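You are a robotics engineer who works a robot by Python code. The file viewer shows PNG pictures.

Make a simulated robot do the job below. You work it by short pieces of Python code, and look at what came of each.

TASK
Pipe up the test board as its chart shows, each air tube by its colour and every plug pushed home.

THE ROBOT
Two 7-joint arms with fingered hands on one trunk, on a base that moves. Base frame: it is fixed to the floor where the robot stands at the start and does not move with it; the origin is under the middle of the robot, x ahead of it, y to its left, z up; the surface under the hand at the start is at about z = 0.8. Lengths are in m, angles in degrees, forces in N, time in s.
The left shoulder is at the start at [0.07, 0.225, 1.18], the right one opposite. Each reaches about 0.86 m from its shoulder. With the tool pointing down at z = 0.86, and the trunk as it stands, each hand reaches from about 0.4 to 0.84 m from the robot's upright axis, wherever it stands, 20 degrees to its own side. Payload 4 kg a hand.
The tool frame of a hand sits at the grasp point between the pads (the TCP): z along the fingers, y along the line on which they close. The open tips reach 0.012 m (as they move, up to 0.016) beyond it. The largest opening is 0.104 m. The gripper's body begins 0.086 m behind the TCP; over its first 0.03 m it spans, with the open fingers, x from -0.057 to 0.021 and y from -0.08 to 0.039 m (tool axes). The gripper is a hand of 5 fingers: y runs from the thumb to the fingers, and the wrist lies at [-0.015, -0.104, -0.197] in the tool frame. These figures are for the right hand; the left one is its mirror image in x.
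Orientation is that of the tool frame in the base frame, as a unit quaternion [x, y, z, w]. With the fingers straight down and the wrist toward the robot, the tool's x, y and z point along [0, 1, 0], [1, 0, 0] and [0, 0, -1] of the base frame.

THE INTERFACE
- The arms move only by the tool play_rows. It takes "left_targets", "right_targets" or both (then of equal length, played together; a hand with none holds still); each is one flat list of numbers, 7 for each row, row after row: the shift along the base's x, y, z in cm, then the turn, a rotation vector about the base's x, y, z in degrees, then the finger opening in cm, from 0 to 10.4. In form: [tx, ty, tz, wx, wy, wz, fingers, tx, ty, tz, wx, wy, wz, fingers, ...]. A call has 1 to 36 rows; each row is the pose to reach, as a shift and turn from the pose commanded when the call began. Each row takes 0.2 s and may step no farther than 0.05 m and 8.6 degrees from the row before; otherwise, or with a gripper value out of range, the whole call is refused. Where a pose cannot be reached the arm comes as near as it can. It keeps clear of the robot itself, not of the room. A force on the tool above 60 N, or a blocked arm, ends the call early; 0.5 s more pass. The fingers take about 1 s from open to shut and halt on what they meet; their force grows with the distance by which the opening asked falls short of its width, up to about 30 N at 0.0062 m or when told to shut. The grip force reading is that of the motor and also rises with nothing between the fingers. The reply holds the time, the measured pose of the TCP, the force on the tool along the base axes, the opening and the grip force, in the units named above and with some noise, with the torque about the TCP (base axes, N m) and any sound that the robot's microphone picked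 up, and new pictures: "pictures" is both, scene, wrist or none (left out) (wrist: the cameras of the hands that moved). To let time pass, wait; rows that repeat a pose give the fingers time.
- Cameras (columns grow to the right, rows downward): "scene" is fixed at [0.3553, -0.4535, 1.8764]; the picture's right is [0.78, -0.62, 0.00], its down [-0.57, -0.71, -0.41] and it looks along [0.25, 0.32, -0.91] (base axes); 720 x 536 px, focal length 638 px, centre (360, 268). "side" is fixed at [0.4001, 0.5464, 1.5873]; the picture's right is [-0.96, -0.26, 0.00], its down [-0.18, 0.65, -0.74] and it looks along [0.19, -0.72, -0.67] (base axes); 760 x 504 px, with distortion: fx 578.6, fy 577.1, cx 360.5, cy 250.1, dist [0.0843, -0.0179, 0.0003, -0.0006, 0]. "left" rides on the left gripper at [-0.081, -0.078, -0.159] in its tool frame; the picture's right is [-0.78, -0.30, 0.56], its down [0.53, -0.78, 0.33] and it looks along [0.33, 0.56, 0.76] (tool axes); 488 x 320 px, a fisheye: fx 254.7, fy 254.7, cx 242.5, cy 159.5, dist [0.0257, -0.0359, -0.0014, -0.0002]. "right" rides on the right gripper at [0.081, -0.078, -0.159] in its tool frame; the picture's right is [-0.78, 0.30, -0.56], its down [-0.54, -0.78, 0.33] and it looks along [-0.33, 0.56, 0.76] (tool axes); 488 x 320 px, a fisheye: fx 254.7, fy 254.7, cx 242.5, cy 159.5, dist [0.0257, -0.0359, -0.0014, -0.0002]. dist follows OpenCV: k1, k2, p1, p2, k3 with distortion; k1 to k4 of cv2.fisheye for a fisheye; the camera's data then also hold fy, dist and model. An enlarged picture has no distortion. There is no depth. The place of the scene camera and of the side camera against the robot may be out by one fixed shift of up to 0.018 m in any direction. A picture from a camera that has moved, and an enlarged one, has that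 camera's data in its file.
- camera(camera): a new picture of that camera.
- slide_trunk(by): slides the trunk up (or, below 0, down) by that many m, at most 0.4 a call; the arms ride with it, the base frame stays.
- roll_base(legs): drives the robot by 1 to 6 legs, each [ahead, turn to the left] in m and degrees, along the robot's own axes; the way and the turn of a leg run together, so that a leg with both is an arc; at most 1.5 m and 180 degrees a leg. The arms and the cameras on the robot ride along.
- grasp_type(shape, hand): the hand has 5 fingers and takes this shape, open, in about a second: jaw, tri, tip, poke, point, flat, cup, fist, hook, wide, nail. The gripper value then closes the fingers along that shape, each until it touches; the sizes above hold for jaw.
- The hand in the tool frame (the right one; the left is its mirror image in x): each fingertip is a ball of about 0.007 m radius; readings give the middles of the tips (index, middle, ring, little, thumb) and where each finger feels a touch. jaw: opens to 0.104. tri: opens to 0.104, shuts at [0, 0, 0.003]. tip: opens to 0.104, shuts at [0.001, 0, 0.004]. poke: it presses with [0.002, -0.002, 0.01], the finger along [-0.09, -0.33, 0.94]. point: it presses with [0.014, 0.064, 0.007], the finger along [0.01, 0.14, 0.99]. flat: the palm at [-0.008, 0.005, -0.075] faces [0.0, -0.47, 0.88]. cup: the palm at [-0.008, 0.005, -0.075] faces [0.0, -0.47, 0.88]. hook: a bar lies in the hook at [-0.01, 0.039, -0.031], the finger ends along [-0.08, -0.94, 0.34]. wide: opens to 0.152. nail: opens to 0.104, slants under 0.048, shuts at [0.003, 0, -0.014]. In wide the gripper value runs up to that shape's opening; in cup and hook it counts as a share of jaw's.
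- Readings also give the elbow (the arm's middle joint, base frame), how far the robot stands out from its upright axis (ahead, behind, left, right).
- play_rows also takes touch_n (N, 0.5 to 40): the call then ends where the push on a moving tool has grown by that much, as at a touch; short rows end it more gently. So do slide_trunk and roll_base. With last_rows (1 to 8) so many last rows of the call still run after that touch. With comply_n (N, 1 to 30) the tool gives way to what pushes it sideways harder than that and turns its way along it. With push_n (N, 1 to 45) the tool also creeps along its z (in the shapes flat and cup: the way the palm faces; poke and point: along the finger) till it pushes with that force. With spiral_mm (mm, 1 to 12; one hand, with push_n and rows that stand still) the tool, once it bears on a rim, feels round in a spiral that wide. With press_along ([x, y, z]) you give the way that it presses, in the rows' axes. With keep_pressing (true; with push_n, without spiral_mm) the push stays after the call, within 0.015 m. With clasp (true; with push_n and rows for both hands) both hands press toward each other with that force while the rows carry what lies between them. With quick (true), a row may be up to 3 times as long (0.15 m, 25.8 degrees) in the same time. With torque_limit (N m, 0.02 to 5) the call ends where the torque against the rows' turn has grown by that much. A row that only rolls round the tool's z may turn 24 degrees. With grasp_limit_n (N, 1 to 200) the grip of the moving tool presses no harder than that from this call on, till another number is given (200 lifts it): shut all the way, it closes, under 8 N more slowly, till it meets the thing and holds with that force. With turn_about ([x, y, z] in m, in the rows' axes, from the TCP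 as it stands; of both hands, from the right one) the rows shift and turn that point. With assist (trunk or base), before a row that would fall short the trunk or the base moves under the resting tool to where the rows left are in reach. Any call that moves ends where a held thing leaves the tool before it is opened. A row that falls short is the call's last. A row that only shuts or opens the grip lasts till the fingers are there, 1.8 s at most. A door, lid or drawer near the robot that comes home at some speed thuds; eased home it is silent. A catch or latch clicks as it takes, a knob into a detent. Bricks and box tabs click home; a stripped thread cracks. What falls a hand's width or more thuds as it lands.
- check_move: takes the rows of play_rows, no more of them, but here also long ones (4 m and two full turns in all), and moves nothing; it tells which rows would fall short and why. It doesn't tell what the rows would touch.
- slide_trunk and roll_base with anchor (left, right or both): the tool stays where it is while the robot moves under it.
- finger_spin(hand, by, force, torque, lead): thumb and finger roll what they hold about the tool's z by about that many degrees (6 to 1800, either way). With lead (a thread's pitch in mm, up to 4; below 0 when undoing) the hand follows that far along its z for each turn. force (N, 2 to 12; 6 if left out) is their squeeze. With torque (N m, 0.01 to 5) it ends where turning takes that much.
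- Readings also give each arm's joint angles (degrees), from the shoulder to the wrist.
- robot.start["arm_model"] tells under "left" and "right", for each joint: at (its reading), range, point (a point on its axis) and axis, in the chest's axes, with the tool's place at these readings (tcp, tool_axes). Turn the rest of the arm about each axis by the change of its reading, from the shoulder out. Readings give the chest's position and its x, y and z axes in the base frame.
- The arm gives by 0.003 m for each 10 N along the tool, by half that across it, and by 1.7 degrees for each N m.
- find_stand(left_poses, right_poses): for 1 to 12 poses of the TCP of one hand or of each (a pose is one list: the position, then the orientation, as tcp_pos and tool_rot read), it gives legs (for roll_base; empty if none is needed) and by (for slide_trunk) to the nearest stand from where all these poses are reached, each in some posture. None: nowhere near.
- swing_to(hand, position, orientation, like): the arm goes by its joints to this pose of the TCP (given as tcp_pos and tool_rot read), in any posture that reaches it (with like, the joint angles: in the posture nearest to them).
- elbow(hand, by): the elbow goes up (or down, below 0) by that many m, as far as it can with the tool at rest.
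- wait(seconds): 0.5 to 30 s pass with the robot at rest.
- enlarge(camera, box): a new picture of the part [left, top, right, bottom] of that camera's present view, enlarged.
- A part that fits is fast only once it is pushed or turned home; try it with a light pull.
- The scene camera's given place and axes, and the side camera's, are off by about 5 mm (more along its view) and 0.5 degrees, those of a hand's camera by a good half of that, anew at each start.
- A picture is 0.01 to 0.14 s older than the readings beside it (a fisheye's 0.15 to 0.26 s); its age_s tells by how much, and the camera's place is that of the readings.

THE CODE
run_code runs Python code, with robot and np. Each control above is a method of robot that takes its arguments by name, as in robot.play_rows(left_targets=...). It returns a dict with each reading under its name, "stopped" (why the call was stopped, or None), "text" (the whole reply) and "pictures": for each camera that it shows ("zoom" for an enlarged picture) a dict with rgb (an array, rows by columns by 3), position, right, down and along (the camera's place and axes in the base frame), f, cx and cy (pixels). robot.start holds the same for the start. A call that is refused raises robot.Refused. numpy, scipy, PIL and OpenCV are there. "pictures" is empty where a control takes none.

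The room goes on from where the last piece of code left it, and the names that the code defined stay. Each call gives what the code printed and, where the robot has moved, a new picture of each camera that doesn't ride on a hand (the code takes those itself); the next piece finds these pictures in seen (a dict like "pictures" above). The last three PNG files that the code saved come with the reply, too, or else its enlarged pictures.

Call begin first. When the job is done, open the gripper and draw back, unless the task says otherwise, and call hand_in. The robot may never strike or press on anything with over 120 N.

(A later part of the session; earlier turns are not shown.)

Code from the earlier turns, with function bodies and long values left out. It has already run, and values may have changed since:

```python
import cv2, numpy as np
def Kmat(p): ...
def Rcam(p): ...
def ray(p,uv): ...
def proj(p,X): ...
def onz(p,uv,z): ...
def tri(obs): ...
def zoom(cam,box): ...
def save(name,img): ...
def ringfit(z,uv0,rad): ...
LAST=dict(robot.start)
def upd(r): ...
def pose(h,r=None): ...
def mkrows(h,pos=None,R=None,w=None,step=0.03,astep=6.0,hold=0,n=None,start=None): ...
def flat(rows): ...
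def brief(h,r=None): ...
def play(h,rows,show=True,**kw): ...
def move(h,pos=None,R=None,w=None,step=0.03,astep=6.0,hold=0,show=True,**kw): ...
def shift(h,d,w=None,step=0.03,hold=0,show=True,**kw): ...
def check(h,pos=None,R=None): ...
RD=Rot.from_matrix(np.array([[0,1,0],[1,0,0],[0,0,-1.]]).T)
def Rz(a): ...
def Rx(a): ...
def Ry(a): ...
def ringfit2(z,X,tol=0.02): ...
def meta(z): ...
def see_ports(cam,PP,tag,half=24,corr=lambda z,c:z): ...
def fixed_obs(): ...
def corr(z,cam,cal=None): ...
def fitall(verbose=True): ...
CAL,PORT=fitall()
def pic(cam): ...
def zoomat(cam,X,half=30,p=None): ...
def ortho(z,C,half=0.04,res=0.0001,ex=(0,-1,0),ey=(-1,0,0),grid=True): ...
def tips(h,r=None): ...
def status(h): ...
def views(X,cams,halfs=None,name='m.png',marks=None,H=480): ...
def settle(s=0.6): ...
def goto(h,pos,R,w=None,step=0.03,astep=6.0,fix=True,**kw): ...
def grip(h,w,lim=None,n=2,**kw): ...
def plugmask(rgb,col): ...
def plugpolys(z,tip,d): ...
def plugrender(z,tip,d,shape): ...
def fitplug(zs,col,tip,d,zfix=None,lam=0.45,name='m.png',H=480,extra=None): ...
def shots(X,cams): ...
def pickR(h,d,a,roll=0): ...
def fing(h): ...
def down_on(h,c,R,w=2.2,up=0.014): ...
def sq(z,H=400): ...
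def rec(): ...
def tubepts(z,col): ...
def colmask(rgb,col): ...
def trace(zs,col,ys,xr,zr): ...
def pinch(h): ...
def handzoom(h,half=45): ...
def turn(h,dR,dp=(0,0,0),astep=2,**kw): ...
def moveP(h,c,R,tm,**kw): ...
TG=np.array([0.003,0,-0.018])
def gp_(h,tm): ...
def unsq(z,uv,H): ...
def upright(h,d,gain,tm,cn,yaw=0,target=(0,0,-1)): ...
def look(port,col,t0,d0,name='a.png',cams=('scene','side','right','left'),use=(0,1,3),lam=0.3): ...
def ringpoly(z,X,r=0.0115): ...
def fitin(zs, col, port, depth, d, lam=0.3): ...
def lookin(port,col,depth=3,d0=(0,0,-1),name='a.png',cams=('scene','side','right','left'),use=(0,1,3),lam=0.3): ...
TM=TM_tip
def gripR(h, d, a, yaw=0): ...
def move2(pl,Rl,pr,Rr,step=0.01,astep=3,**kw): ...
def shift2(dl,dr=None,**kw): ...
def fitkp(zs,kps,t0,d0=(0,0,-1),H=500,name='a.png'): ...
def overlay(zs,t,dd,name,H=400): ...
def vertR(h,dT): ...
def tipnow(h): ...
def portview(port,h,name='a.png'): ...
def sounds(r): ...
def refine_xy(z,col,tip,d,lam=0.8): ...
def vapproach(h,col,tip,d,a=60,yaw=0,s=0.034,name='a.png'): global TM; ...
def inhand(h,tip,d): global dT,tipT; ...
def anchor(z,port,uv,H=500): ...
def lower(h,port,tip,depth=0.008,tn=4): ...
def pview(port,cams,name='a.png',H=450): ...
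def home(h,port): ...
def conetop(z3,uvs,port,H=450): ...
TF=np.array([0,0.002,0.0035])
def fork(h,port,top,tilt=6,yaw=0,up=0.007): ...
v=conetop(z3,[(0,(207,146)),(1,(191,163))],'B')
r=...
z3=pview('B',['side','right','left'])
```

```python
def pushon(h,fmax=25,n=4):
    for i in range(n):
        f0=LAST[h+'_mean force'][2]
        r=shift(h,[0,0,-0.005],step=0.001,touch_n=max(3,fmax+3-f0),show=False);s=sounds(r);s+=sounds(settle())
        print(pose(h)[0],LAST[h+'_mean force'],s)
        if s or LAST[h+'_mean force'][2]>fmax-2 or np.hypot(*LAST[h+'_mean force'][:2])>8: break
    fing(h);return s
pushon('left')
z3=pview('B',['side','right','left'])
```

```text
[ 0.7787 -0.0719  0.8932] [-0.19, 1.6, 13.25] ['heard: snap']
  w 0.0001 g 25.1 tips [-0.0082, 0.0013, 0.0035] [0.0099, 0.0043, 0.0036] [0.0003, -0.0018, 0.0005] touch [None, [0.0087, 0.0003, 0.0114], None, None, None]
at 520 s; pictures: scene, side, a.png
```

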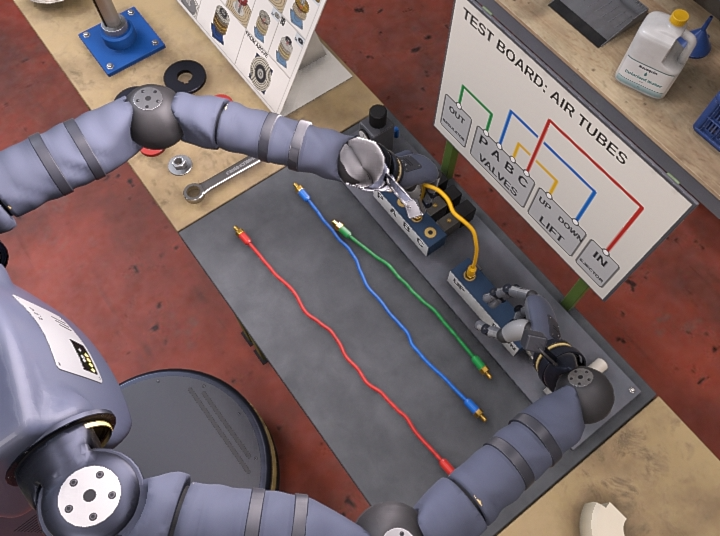

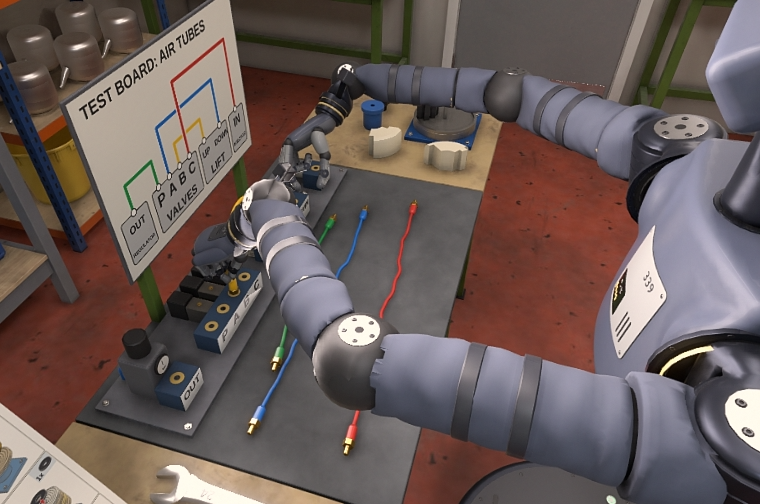

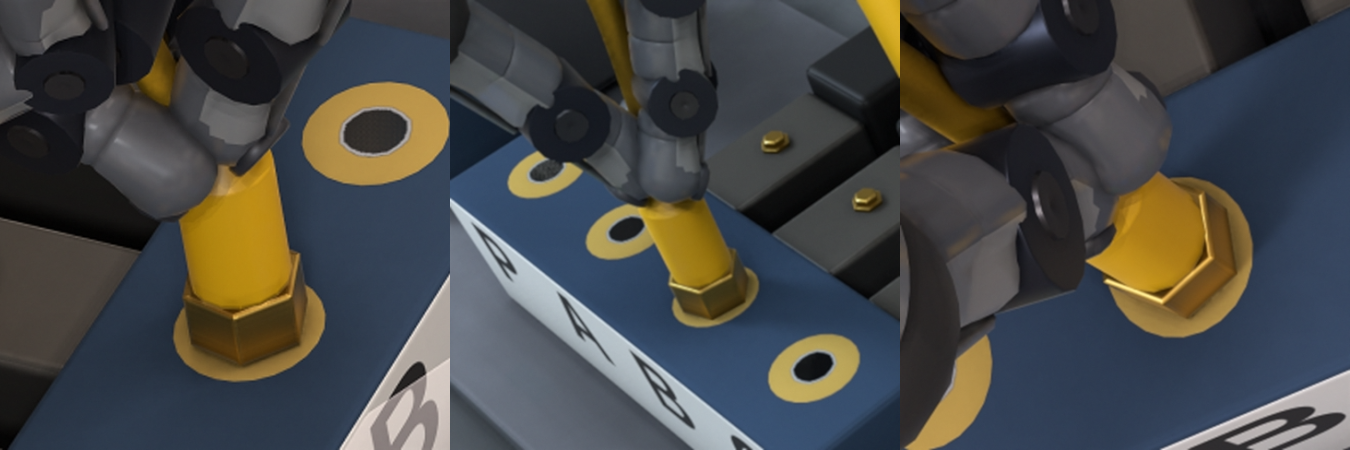

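```python
def pulltest(h,f=3):
    for i in range(12):
        f0=LAST[h+'_mean force'][2]
        if f0<-f+0.8: break
        dz=np.clip((f0+f)*0.0007,0.001,0.006)
        r=shift(h,[0,0,dz],step=0.0015,show=False);s=sounds(r)+sounds(settle())
        if s: print(s)
    print('pull',LAST[h+'_mean force'],pose(h)[0])
    shift(h,[0,0,-0.002],step=0.001,show=False)
def leave(h,d=None):
    s=1 if h=='left' else -1
    grip(h,2.2,200,n=3,show=False);p,R=pose(h)
    side=R.apply([s,0,0]);side[2]=0;side/=np.linalg.norm(side)
    shift(h,side*0.04+[0,0,0.012],step=0.008,show=False)
pulltest('left');leave('left')
move('left',[0.60,0.13,0.96],Rx(-25)*RD,step=0.02)
move('right',[0.56,-0.42,0.98],RD,step=0.02);settle(2)
z3=[zoomat('scene',[0.78,-0.14,0.9],90),zoomat('side',[0.78,-0.14,0.9],80),zoomat('left',[0.78,-0.14,0.9],60)]
save('a.png',np.hstack([sq(z,450) for z in z3]))
```

```text
pull [-0.64, 1.38, -3.33] [ 0.7799 -0.0725  0.9022]
left t 537.4 p [0.5996 0.1286 0.9621] z [ 0.006 -0.421 -0.907] y [1.    0.008 0.003] F [-0.4, -0.4, -0.4] T [-0.01, 0.0, 0.01] w 0.0228 g 0.0 stop None
right t 540.0 p [ 0.5579 -0.4213  0.9793] z [ 0.001 -0.001 -1.   ] y [ 1.    -0.003  0.001] F [-0.6, 0.4, -0.2] T [0.04, -0.01, 0.01] w 0.0275 g 0.2 stop None
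at 542 s; pictures: scene, side, a.png
```

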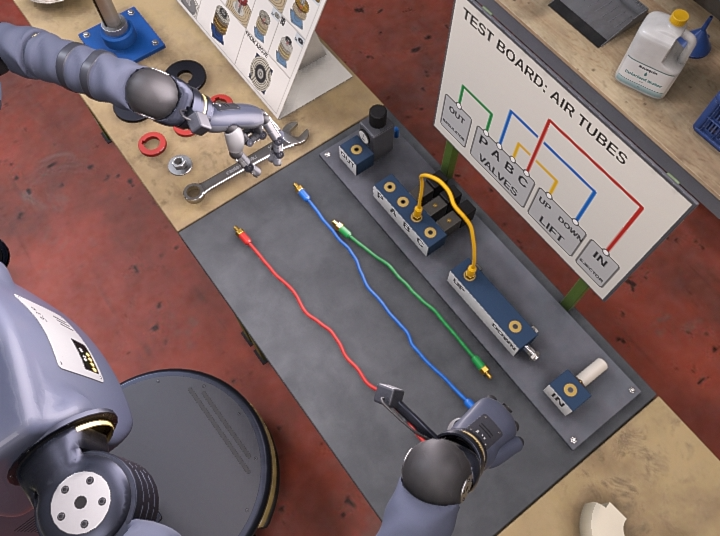

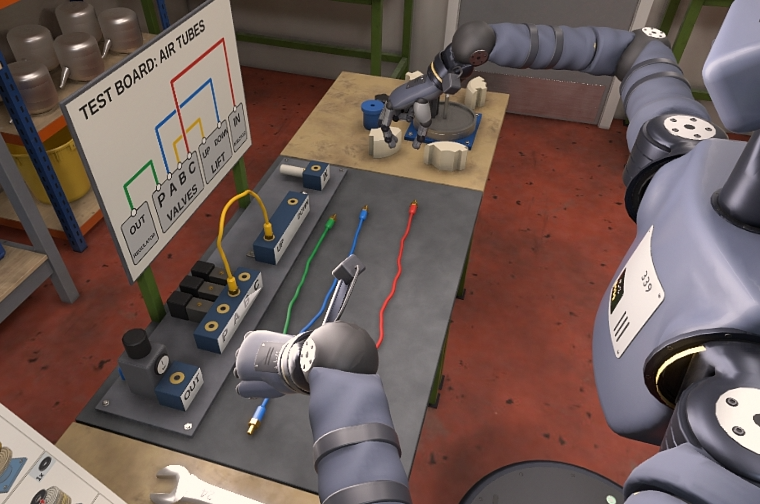

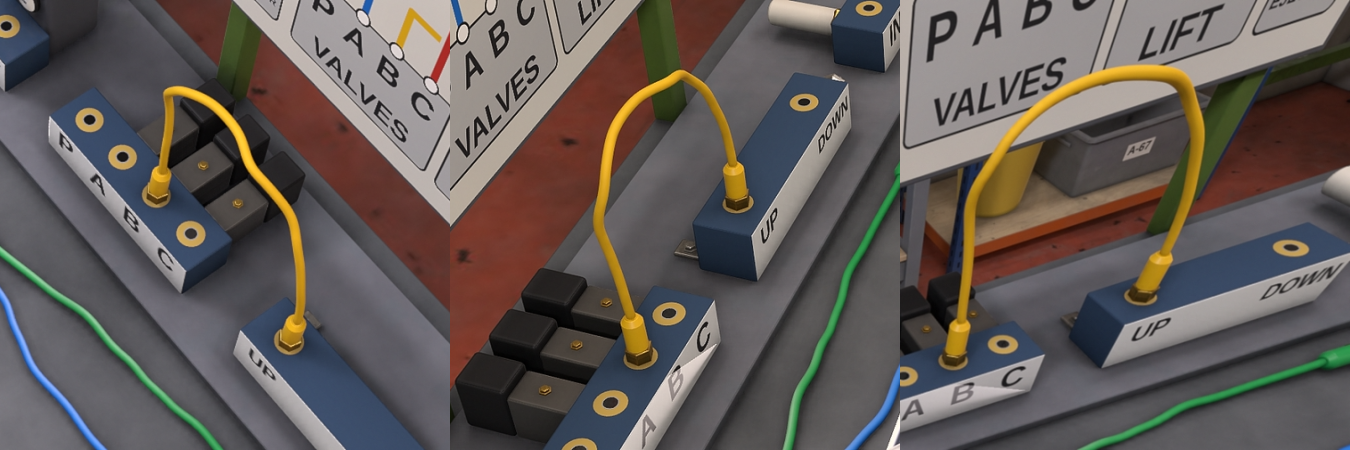

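```python
TMN={'left':np.array([-0.003,-0.0008,-0.0145]),'right':np.array([0.003,-0.0008,-0.0145])}
def nailhover(h,col,g,dg,cams,name='a.png'):
    global TM
    g=np.array(g,float);dg=np.array(dg,float);dg/=np.linalg.norm(dg);TM=TMN[h]
    R=pickR(h,dg,0,0);c=g-dg*0.031
    goto(h,c+[0,0,0.09],R,step=0.02,fix=False)
    upd(robot.grasp_type(shape='nail',hand=h));grip(h,2.6,200,n=3,show=False);settle()
    return fitplug(shots(c,cams),col,g,dg,zfix=0.8075,lam=0.6,name=name,H=400)
def naildown(h,tip,d,s=0.031):
    global TM
    TM=TMN[h];R=pickR(h,d,0,0);c=tip-d*s
    goto(h,c-R.apply(TM)+[0,0,0.03],R,fix=False,step=0.02)
    down_on(h,c,R,w=2.6)
    print('  pinch-plug mm',((pinch(h)-c)*1000).round(1))
    return pinch(h)[2]<0.8105
def nailgrab(h):
    grip(h,0,5,push_n=3,show=False);fing(h)
    shift(h,[0,0,0.015],step=0.003,show=False);settle();fing(h)
tip,d=nailhover('right','red',[0.533,-0.465,0.8075],[-0.04,-1,0],['side','right'])
if naildown('right',tip,d):
    a=sq(handzoom('right'),400);nailgrab('right');save('b.png',np.hstack([a,sq(handzoom('right'),400)]))
```

```text
right t 543.9 p [ 0.534  -0.4337  0.8976] z [-0.004  0.001 -1.   ] y [ 0.999 -0.04  -0.004] F [-1.3, 0.2, 0.4] T [0.02, 0.01, 0.01] w 0.0275 g 0.0 stop None
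plug tip [ 0.5329 -0.4642  0.8075] dir [ 0.019 -1.     0.   ] score 550
right t 549.5 p [ 0.5335 -0.4358  0.8227] z [ 0.001 -0.001 -1.   ] y [1.    0.017 0.001] F [-0.6, -0.5, -0.8] T [0.04, 0.0, -0.03] w 0.027 g 0.0 stop None
right t 551.7 p [ 0.5334 -0.4366  0.8062] z [ 0.003  0.    -1.   ] y [1.    0.025 0.003] F [0.1, -0.4, -0.4] T [-0.01, -0.01, 0.01] w 0.027 g 0.2 stop None
right t 554.8 p [ 0.5328 -0.4358  0.7929] z [ 0.003  0.    -1.   ] y [1.    0.025 0.003] F [0.0, -0.9, 1.5] T [0.02, -0.02, -0.03] w 0.027 g 0.1 stop stopped in row 13 (right hand): the force on the tool changed by as much as was asked; the commanded pose now lies on the row's line, as far along as the tool got
 tips [[0.5531, -0.4334, 0.8079], [0.5287, -0.4452, 0.8406], [0.5119, -0.4342, 0.8083]] touch [[0.0061, 0.0159, -0.0071], None, None, None, None] F [-0.72, -0.12, 1.62]
  pinch-plug mm [-0.3  0.6  0.1]
  w 0.0127 g 5.5 tips [0.0035, 0.0133, -0.0134] [-0.0089, -0.0028, -0.0556] [0.0028, -0.0152, -0.0154] touch [[0.0045, 0.0117, -0.0119], None, None, None, [0.0021, -0.009, -0.0142]]
  w 0.012 g 4.8 tips [0.0035, 0.0133, -0.0134] [-0.009, -0.0032, -0.0573] [0.0028, -0.0152, -0.0154] touch [[0.0041, 0.0089, -0.015], None, None, None, [0.0027, -0.0094, -0.0131]]
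at 559 s; pictures: scene, side, a.png, b.png
```

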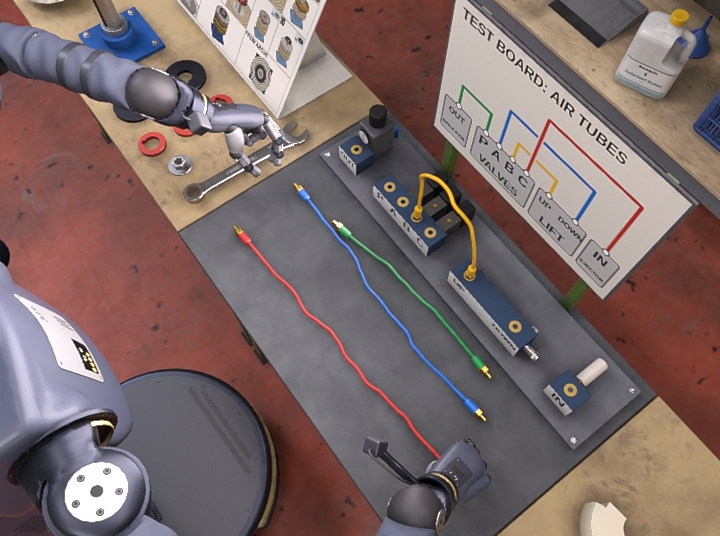

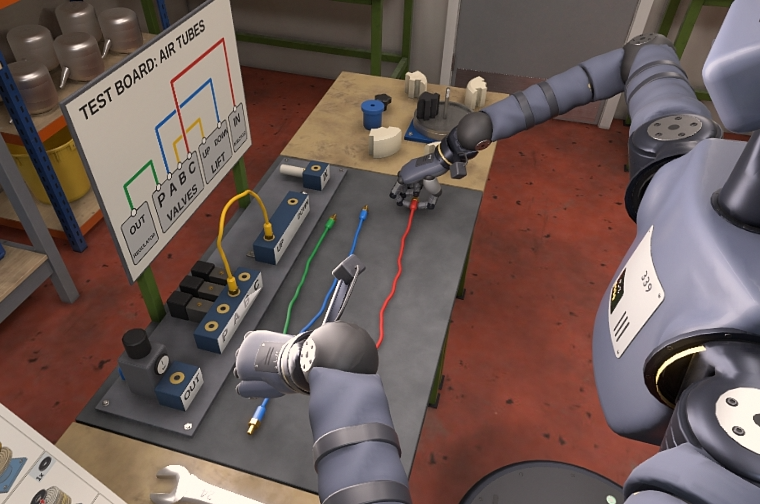

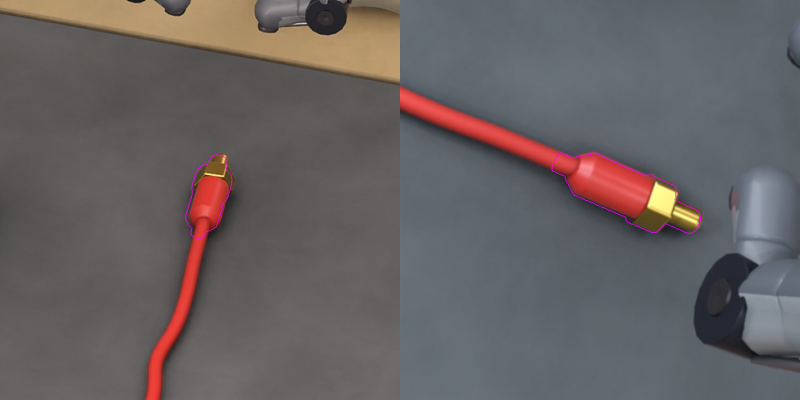

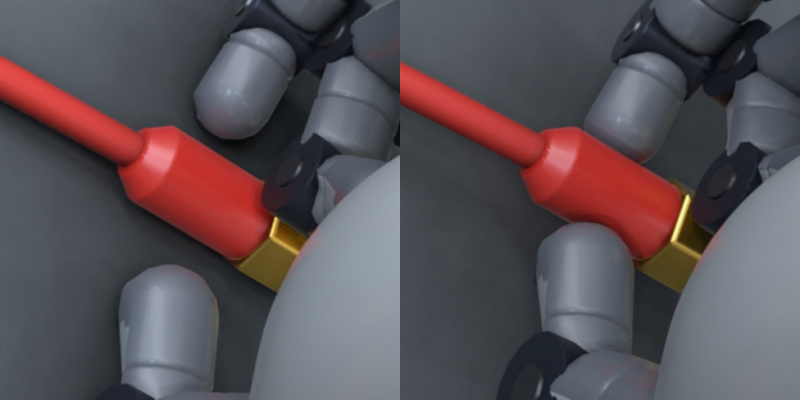

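```python
moveP('right',[0.545,-0.41,0.905],Rx(25)*RD,TMN['right'],step=0.008,astep=3);settle();fing('right')
grip('left',4.0,200,n=2,show=False)
print(check('left',[0.54,-0.24,0.94],Rx(-30)*RD).split('\n')[0][:200])
move('left',[0.54,-0.24,0.94],Rx(-30)*RD,step=0.02);settle();status('left')
c=gp_('right',TMN['right'])
zs=[zoomat('scene',c+[0,0.1,-0.04],80),zoomat('left',c+[0,0.1,-0.04],80),zoomat('right',c+[0,0.1,-0.04],100)]
T=trace(zs,'red',c[1]+np.arange(0.04,0.15,0.02),(0.51,0.58),(0.81,0.92));print(T)
def marked(z,X,H=450):
    q=dict(z);im=z['rgb'].copy()
    for u in np.atleast_2d(proj(z,X)): cv2.drawMarker(im,(int(round(u[0])),int(round(u[1]))),(0,255,255),cv2.MARKER_CROSS,9,1)
    q['rgb']=im;return sq(q,H)
save('a.png',np.hstack([marked(z,T[:,:3]) for z in zs]))
```

```text
right t 562.2 p [ 0.5467 -0.4069  0.8893] z [-0.001  0.424 -0.906] y [ 1.     0.    -0.001] F [-0.1, -0.2, -0.8] T [-0.05, -0.05, 0.03] w 0.011 g 5.0 stop None
  w 0.011 g 4.9 tips [0.004, 0.0119, -0.0137] [-0.009, -0.0032, -0.0573] [0.0024, -0.0143, -0.015] touch [[0.0034, 0.0069, -0.0146], None, None, None, [0.002, -0.0084, -0.0136]]
every row is in reach
left t 568.0 p [ 0.5397 -0.2392  0.9403] z [ 0.001 -0.494 -0.87 ] y [ 1.    -0.001  0.002] F [0.0, -0.9, -0.4] T [0.0, -0.01, -0.03] w 0.0397 g 0.0 stop None
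left t 568.6 p [ 0.5399 -0.2391  0.9401] z [ 0.002 -0.493 -0.87 ] y [ 1.    -0.001  0.003] F [0.3, 0.7, 0.0] T [0.01, 0.02, 0.0] w 0.0397 g 0.0 stop None
 joints [80.6, -4.6, -86.2, 96.8, 38.3, -77.9, 113.3] elbow [0.4736, 0.1809, 1.0804] chest [0.0806, -0.0008, 1.1289]
 index [ 0.5678 -0.2491  0.941 ] thumb [ 0.5118 -0.2411  0.9373] tool [-0.0091, 0.0279, 0.0042] [-0.0004, -0.0281, 0.0033]
  left_touch [None, [0.0087, 0.0003, 0.0114], None, None, None]
[[ 0.5445 -0.3704  0.902  19.9995]
 [ 0.5435 -0.3504  0.8965 20.8001]
 [ 0.544  -0.3304  0.889  18.5467]
 [ 0.546  -0.3104  0.882  18.7336]
 [ 0.542  -0.2904  0.8725 19.2847]
 [ 0.539  -0.2704  0.8625 17.9995]]
at 569 s; pictures: scene, side, a.png
```

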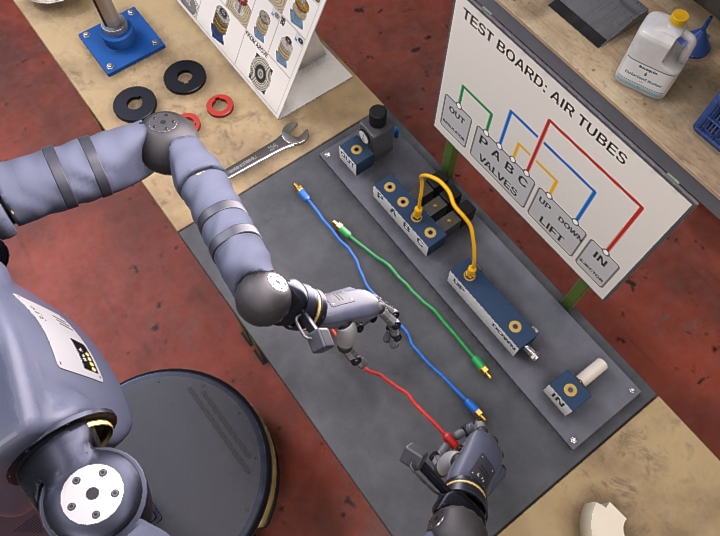

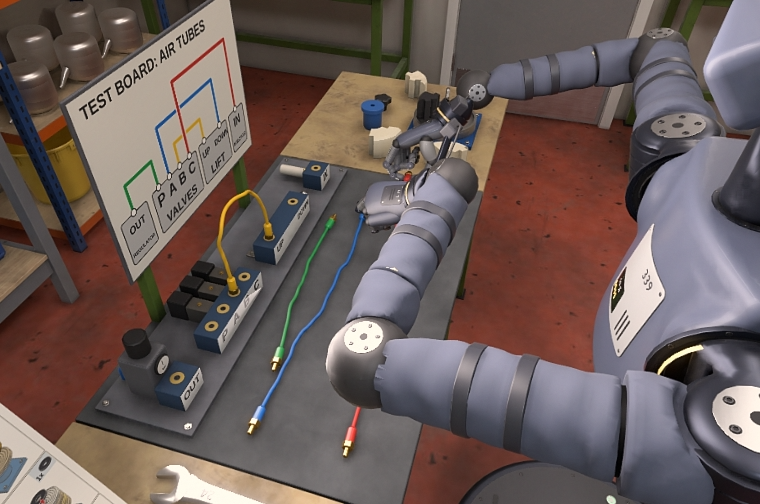

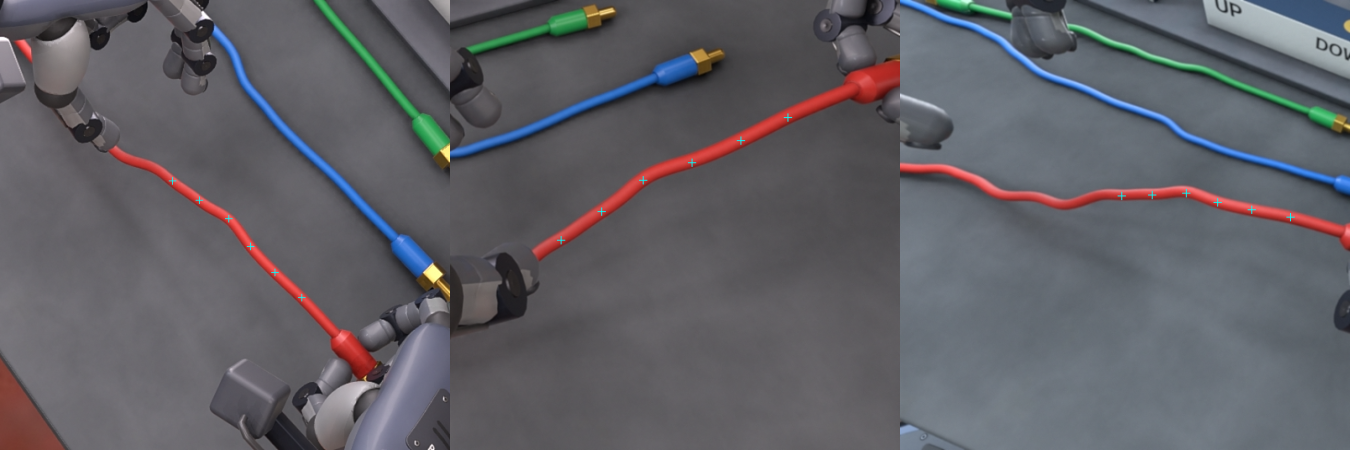

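```python
settle(0.5);status('left');status('right')
save('s.png',pic('scene')['rgb']);save('d.png',pic('side')['rgb'])
c=np.array([0.543,-0.31,0.882])
zs=[zoomat('scene',c,60),zoomat('side',c,50),zoomat('left',c,80)]
T=trace(zs[:2]+[zs[2]],'red',np.arange(-0.35,-0.24,0.02),(0.51,0.58),(0.82,0.92));print(T.round(4))
save('a.png',np.hstack([marked(z,T[:,:3]) for z in zs]))
```

```text
left t 569.1 p [ 0.5399 -0.2392  0.9401] z [ 0.002 -0.493 -0.87 ] y [ 1.    -0.001  0.003] F [0.1, 0.3, -0.7] T [0.0, 0.0, 0.05] w 0.0397 g 0.1 stop None
 joints [80.6, -4.5, -86.2, 96.8, 38.4, -77.9, 113.3] elbow [0.4736, 0.1809, 1.0804] chest [0.0806, -0.0009, 1.1289]
 index [ 0.5678 -0.2492  0.941 ] thumb [ 0.5118 -0.2412  0.9373] tool [-0.0091, 0.0279, 0.0042] [-0.0004, -0.0281, 0.0033]
  left_touch [None, [0.0087, 0.0003, 0.0114], None, None, None]
right t 569.1 p [ 0.547  -0.4071  0.8894] z [-0.004  0.421 -0.907] y [ 1.     0.002 -0.004] F [-0.2, -0.4, 0.0] T [0.0, -0.02, -0.01] w 0.011 g 5.2 stop None
 joints [75.4, 94.4, -88.5, 107.9, 105.1, -36.1, 11.6] elbow [0.1448, -0.5547, 1.132] chest [0.0806, -0.0009, 1.1289]
 index [ 0.559  -0.4092  0.9035] thumb [ 0.5328 -0.4113  0.9041] tool [0.004, 0.0119, -0.0137] [0.0024, -0.0143, -0.015]
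  right_touch [[0.0031, 0.0072, -0.0146], None, None, None, [0.0019, -0.0104, -0.0142]]
[[ 0.51   -0.35    0.82    0.    ]
 [ 0.51   -0.33    0.82    0.    ]
 [ 0.51   -0.31    0.82    0.    ]
 [ 0.5405 -0.29    0.878  10.4485]
 [ 0.51   -0.27    0.82    0.    ]
 [ 0.51   -0.25    0.82    0.    ]]
at 569 s; pictures: scene, side, s.png, d.png, a.png
```

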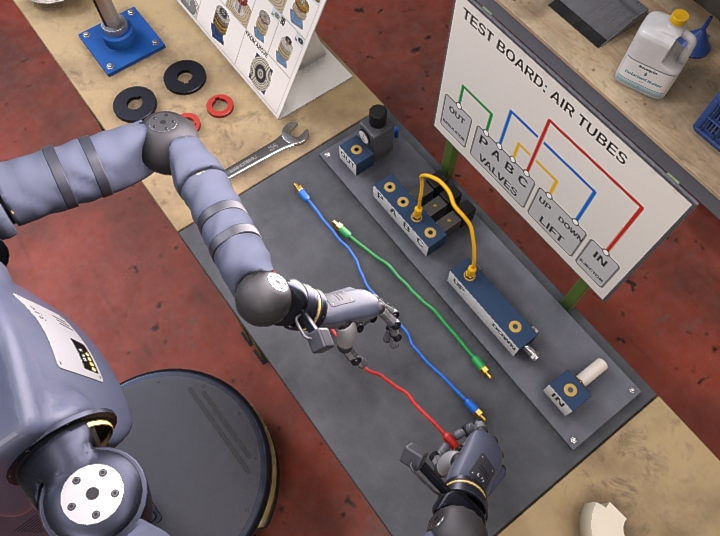

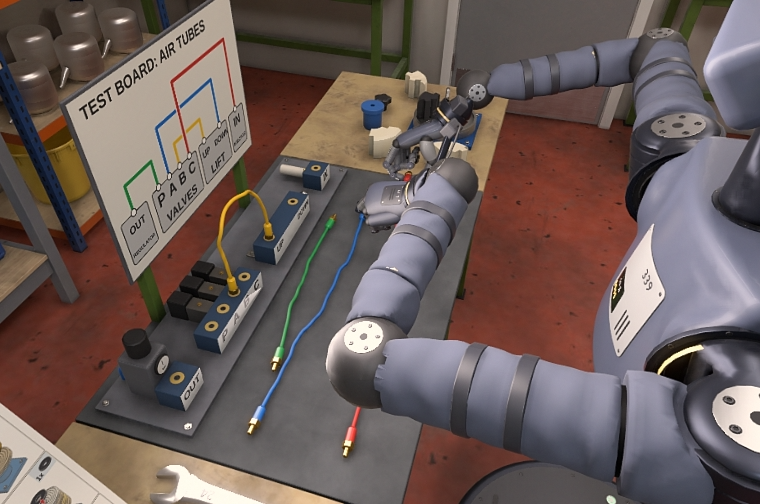

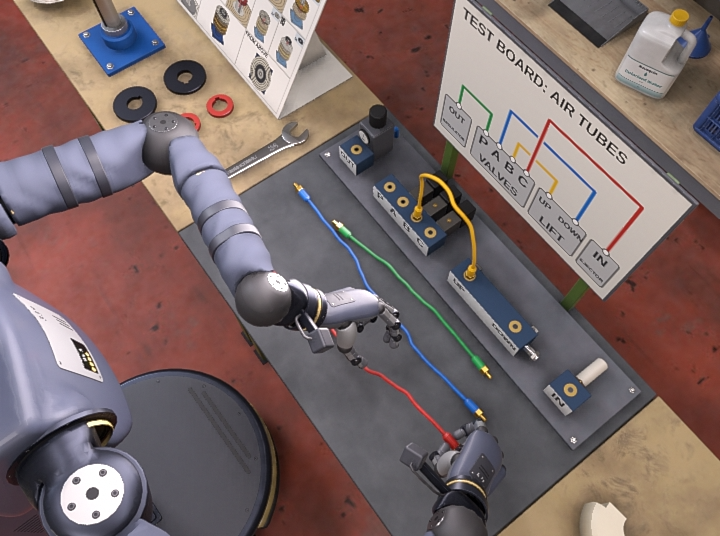

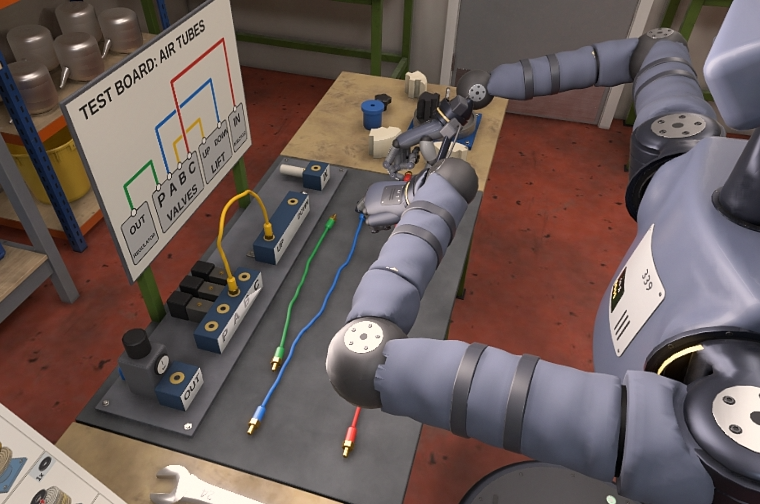

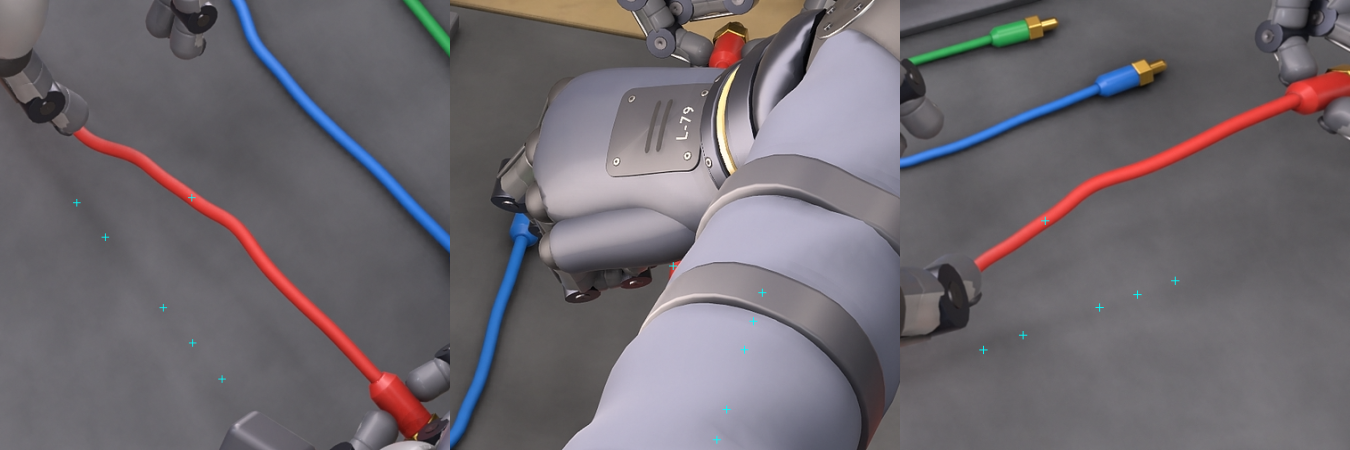

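```python
settle(0.5);fing('left')
T=trace([zs[0],zs[2]],'red',np.arange(-0.35,-0.26,0.02),(0.51,0.58),(0.82,0.92));print(T.round(4))
R=Rx(-30)*RD
c=T[3,:3]
p=c-R.apply(TG)
print(p)
goto('left',p-R.apply([0,0,0.04]),R,w=4.0,step=0.01,fix=False)
goto('left',p,R,step=0.006);fing('left');fing('right')
zs=[zoomat('scene',c,50),zoomat('left',c,70),zoomat('right',c,90)]
save('a.png',np.hstack([marked(z,c) for z in zs]))
```

```text
w 0.0397 g 0.0 tips [-0.0091, 0.0279, 0.0042] [0.0089, 0.0264, 0.004] [-0.0004, -0.0281, 0.0033] touch [None, [0.0087, 0.0003, 0.0114], None, None, None]
[[ 0.5415 -0.35    0.9045  8.7049]
 [ 0.5425 -0.33    0.896   8.6481]
 [ 0.553  -0.31    0.8485  8.4145]
 [ 0.5545 -0.29    0.82    8.2754]
 [ 0.5345 -0.27    0.8815  7.5734]]
[ 0.5545 -0.3016  0.8059]
left t 572.7 p [ 0.5542 -0.283   0.8397] z [-0.004 -0.509 -0.861] y [ 1.     0.    -0.004] F [0.6, -1.0, -0.1] T [-0.01, -0.01, 0.01] w 0.0397 g 0.0 stop None
left t 576.4 p [ 0.555  -0.301   0.8139] z [ 0.019 -0.504 -0.864] y [1.    0.001 0.022] F [3.1, 8.0, 32.1] T [0.29, -0.82, 0.18] w 0.0406 g 0.0 stop None
  w 0.0406 g 0.0 tips [-0.0091, 0.0279, 0.0042] [0.0077, 0.0276, 0.0023] [-0.0004, -0.0281, 0.0033] touch [None, [0.0126, 0.0252, 0.0108], None, None, None]
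  w 0.0099 g 4.7 tips [0.0035, 0.0123, -0.0126] [-0.009, -0.0032, -0.0573] [0.0014, -0.0149, -0.0151] touch [[0.0041, 0.0068, -0.0137], None, None, None, [0.0023, -0.0096, -0.0129]]
at 576 s; pictures: scene, side, a.png
```

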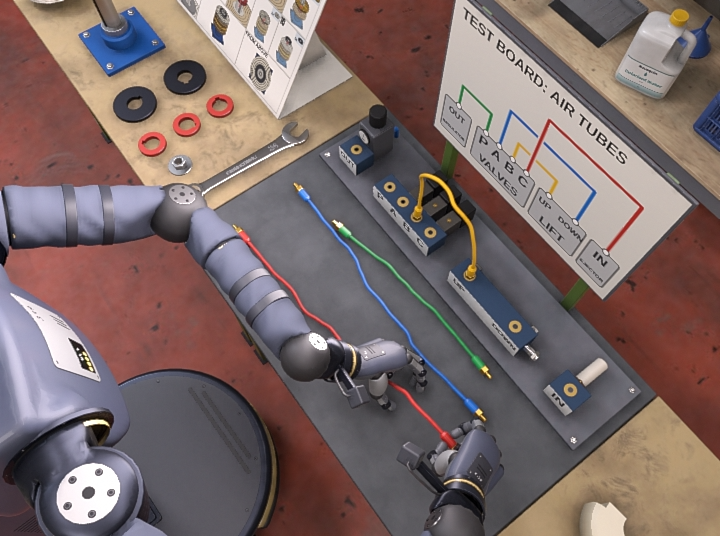

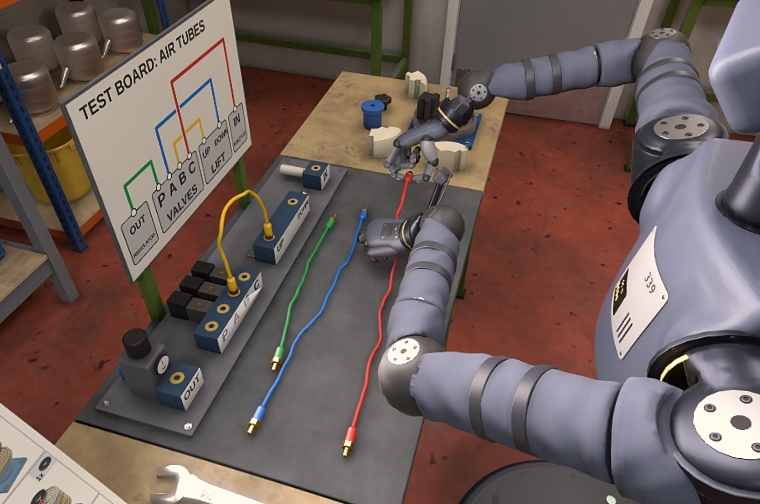

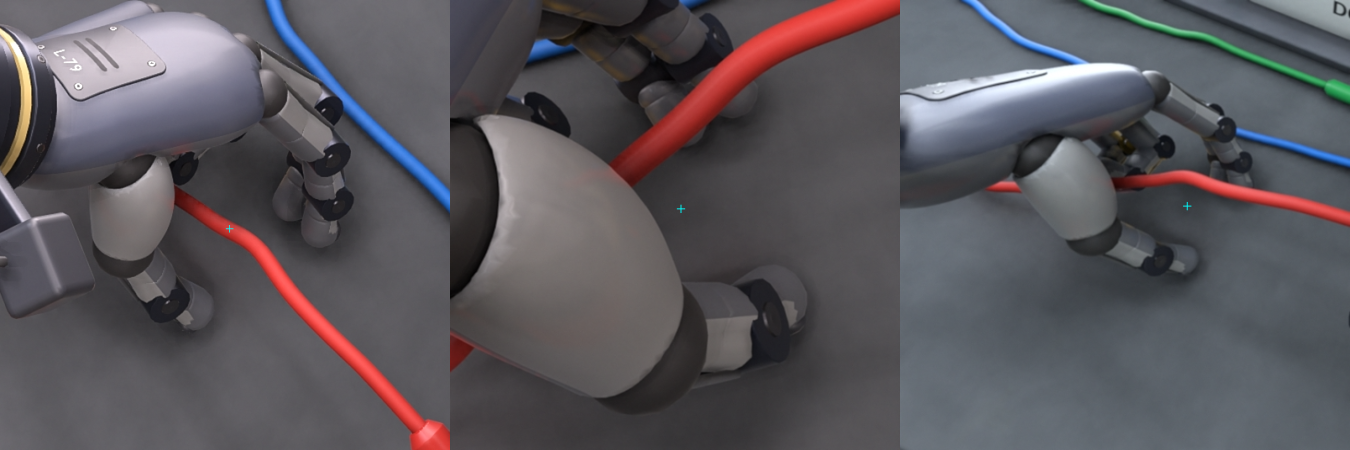

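```python
R=Rx(-30)*RD
c=np.array([0.543,-0.288,0.8715]);p=c-R.apply(TG)
shift('left',[0,0,0.015],step=0.005)
goto('left',p,R,step=0.008);fing('left');fing('right')
zs=[zoomat('scene',c,50),zoomat('side',c,40),zoomat('right',c,90)]
save('a.png',np.hstack([marked(z,c) for z in zs]))
```

```text
left t 577.7 p [ 0.5527 -0.3037  0.8188] z [-0.004 -0.497 -0.868] y [ 1.    -0.005 -0.002] F [-0.9, 3.2, 11.0] T [0.11, -0.28, 0.11] w 0.0393 g 0.1 stop None
left t 581.2 p [ 0.5424 -0.3002  0.8576] z [ 0.006 -0.502 -0.865] y [1.    0.004 0.005] F [0.2, 0.3, 0.8] T [-0.02, 0.01, -0.04] w 0.0412 g 0.0 stop None
  w 0.0412 g 0.0 tips [-0.0091, 0.0279, 0.0042] [0.0092, 0.0276, 0.0049] [-0.0004, -0.0281, 0.0033] touch [None, [0.013, 0.0282, 0.0129], None, None, None]
  w 0.0099 g 4.9 tips [0.0035, 0.0123, -0.0126] [-0.009, -0.0032, -0.0573] [0.0014, -0.0149, -0.0151] touch [[0.0043, 0.0073, -0.0146], None, None, None, [0.0026, -0.0092, -0.0138]]
at 581 s; pictures: scene, side, a.png
```

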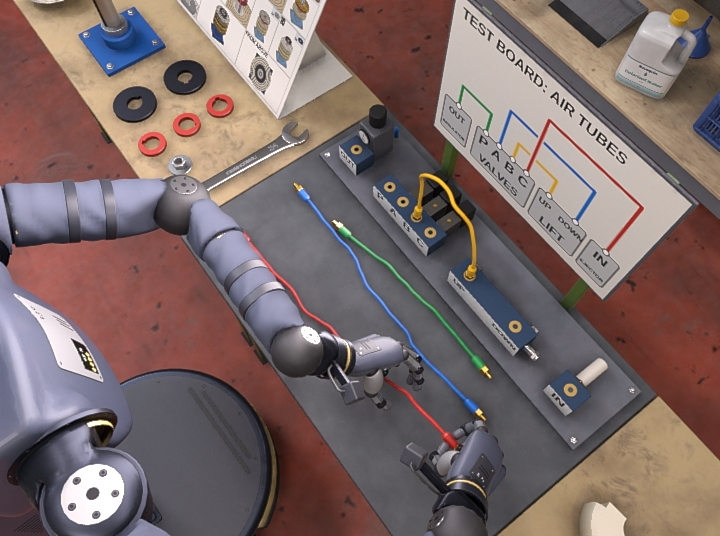

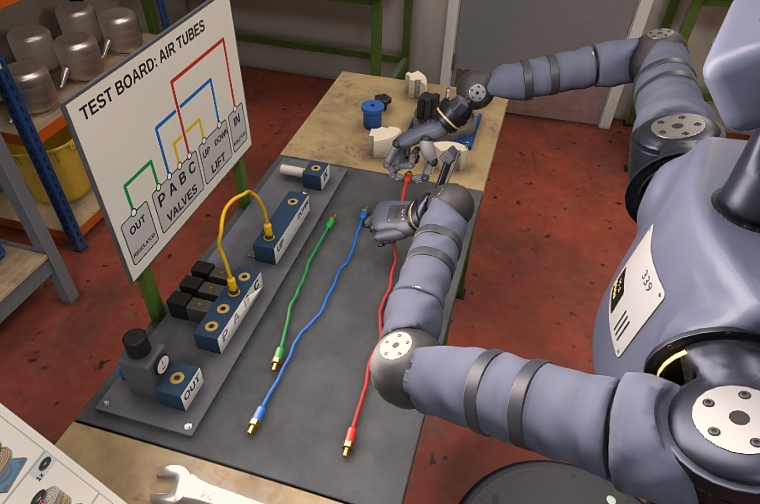

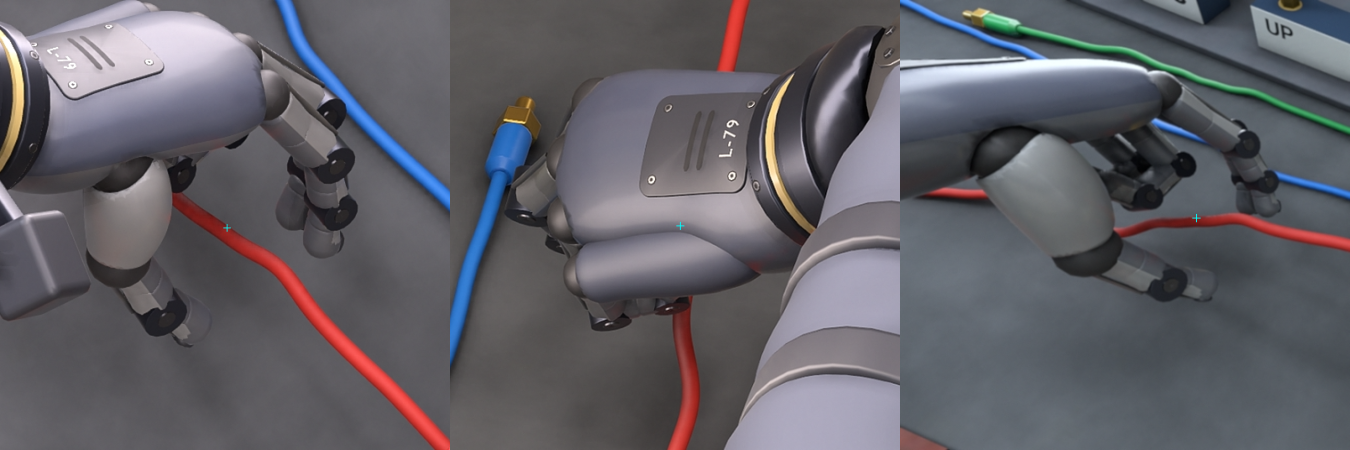

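```python
grip('left',0.3,7,n=3);settle();fing('left');fing('right')
zs=[zoomat('scene',c,50),zoomat('left',c,70),zoomat('right',c,90)]
save('a.png',np.hstack([marked(z,c) for z in zs]))
```

```text
left t 583.2 p [ 0.5424 -0.3002  0.8576] z [ 0.006 -0.502 -0.865] y [1.    0.004 0.005] F [-0.6, -0.1, -0.5] T [0.0, -0.01, 0.01] w 0.0025 g 0.1 stop None
  w 0.0025 g 0.0 tips [-0.0095, 0.0094, 0.0038] [0.0088, 0.0088, 0.0043] [0.0002, -0.0091, 0.0032] touch [None, [0.013, 0.0282, 0.0129], None, None, None]
  w 0.0099 g 5.4 tips [0.0035, 0.0123, -0.0126] [-0.009, -0.0032, -0.0573] [0.0014, -0.0149, -0.0151] touch [[0.004, 0.0063, -0.0136], None, None, None, [0.002, -0.009, -0.0135]]
at 584 s; pictures: scene, side, a.png
```

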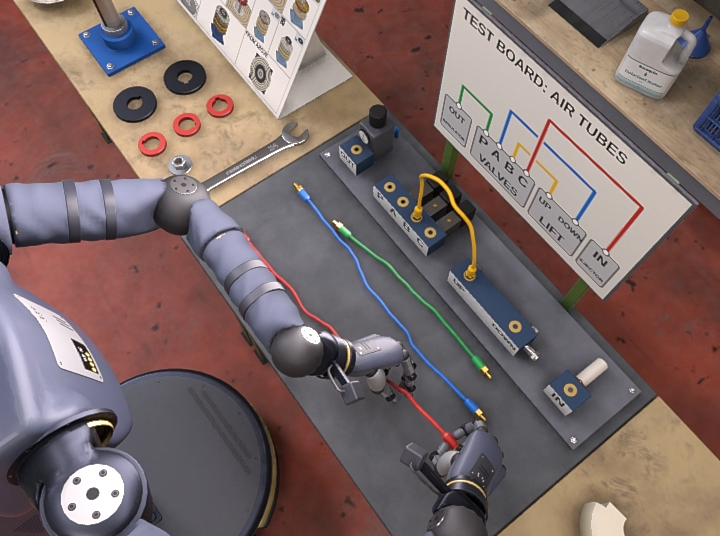

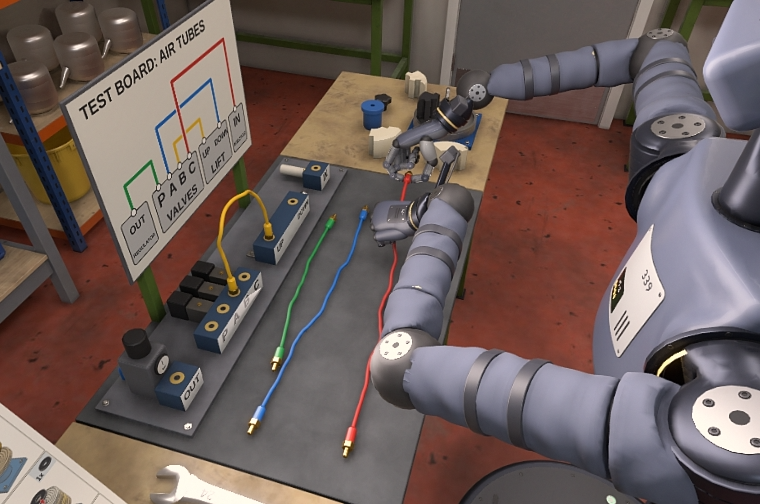

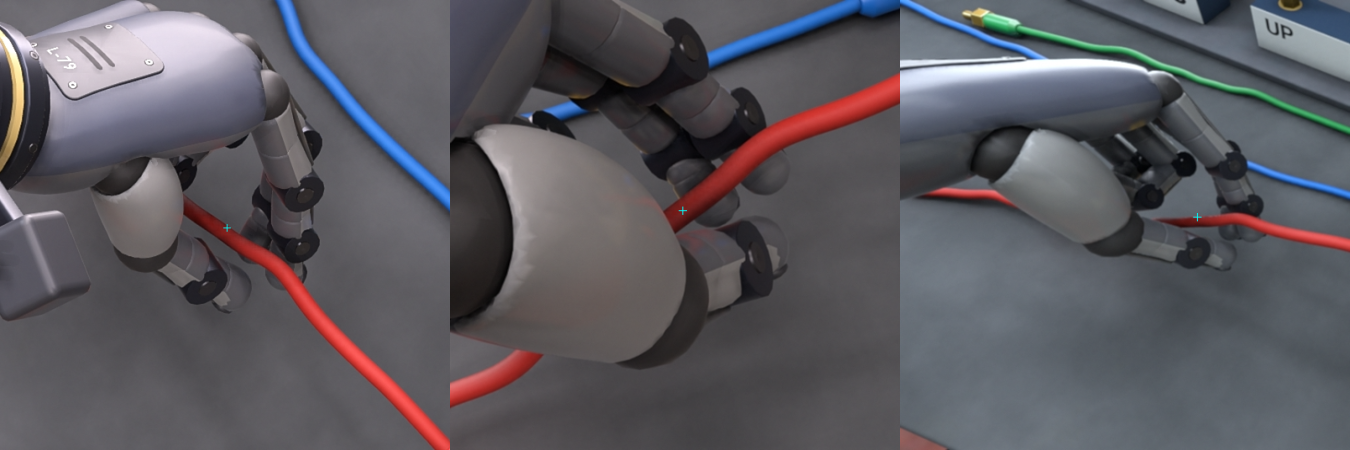

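```python
shift2([0,0.075,0.0],[0,0.0,-0.055],step=0.008);settle();fing('right')
print(gp_('right',TMN['right']))
shift('right',[0,0,-0.018],step=0.004,touch_n=2);settle();print(gp_('right',TMN['right']))
grip('right',2.6,200,n=3,show=False)
shift('right',[0,-0.05,0.10],step=0.015);settle()
c=gp_('left',TG)
zs=[zoomat('scene',c+[0,-0.08,-0.02],90),zoomat('left',c,100),zoomat('right',c+[0,-0.08,-0.02],120)]
save('a.png',np.hstack([marked(z,c) for z in zs]))
```

```text
left t 586.3 p [ 0.5426 -0.2253  0.8583] z [ 0.006 -0.502 -0.865] y [1.    0.004 0.005] F [0.0, -2.0, -0.8] T [0.03, 0.01, 0.04] w 0.0035 g 0.0 stop None
right t 586.3 p [ 0.5481 -0.406   0.8342] z [-0.002  0.421 -0.907] y [ 1.     0.002 -0.001] F [0.2, 1.0, -0.2] T [-0.04, -0.04, 0.02] w 0.0096 g 5.3 stop None
  w 0.0096 g 5.3 tips [0.0035, 0.0123, -0.0126] [-0.009, -0.0032, -0.0573] [0.0042, -0.0144, -0.0146] touch [[0.0043, 0.0065, -0.0143], None, None, None, [0.0032, -0.0091, -0.0137]]
[ 0.5471 -0.4094  0.8488]
right t 588.4 p [ 0.5484 -0.4057  0.8164] z [-0.001  0.42  -0.908] y [1.    0.004 0.001] F [0.3, 2.6, -0.1] T [-0.06, 0.02, -0.03] w 0.0096 g 5.3 stop None
[ 0.5475 -0.4092  0.8307]
right t 592.9 p [ 0.5471 -0.4561  0.9166] z [-0.002  0.42  -0.908] y [ 1.    -0.001 -0.003] F [-0.3, -1.1, 0.8] T [0.0, -0.03, 0.0] w 0.0264 g 0.1 stop None
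at 594 s; pictures: scene, side, a.png
```

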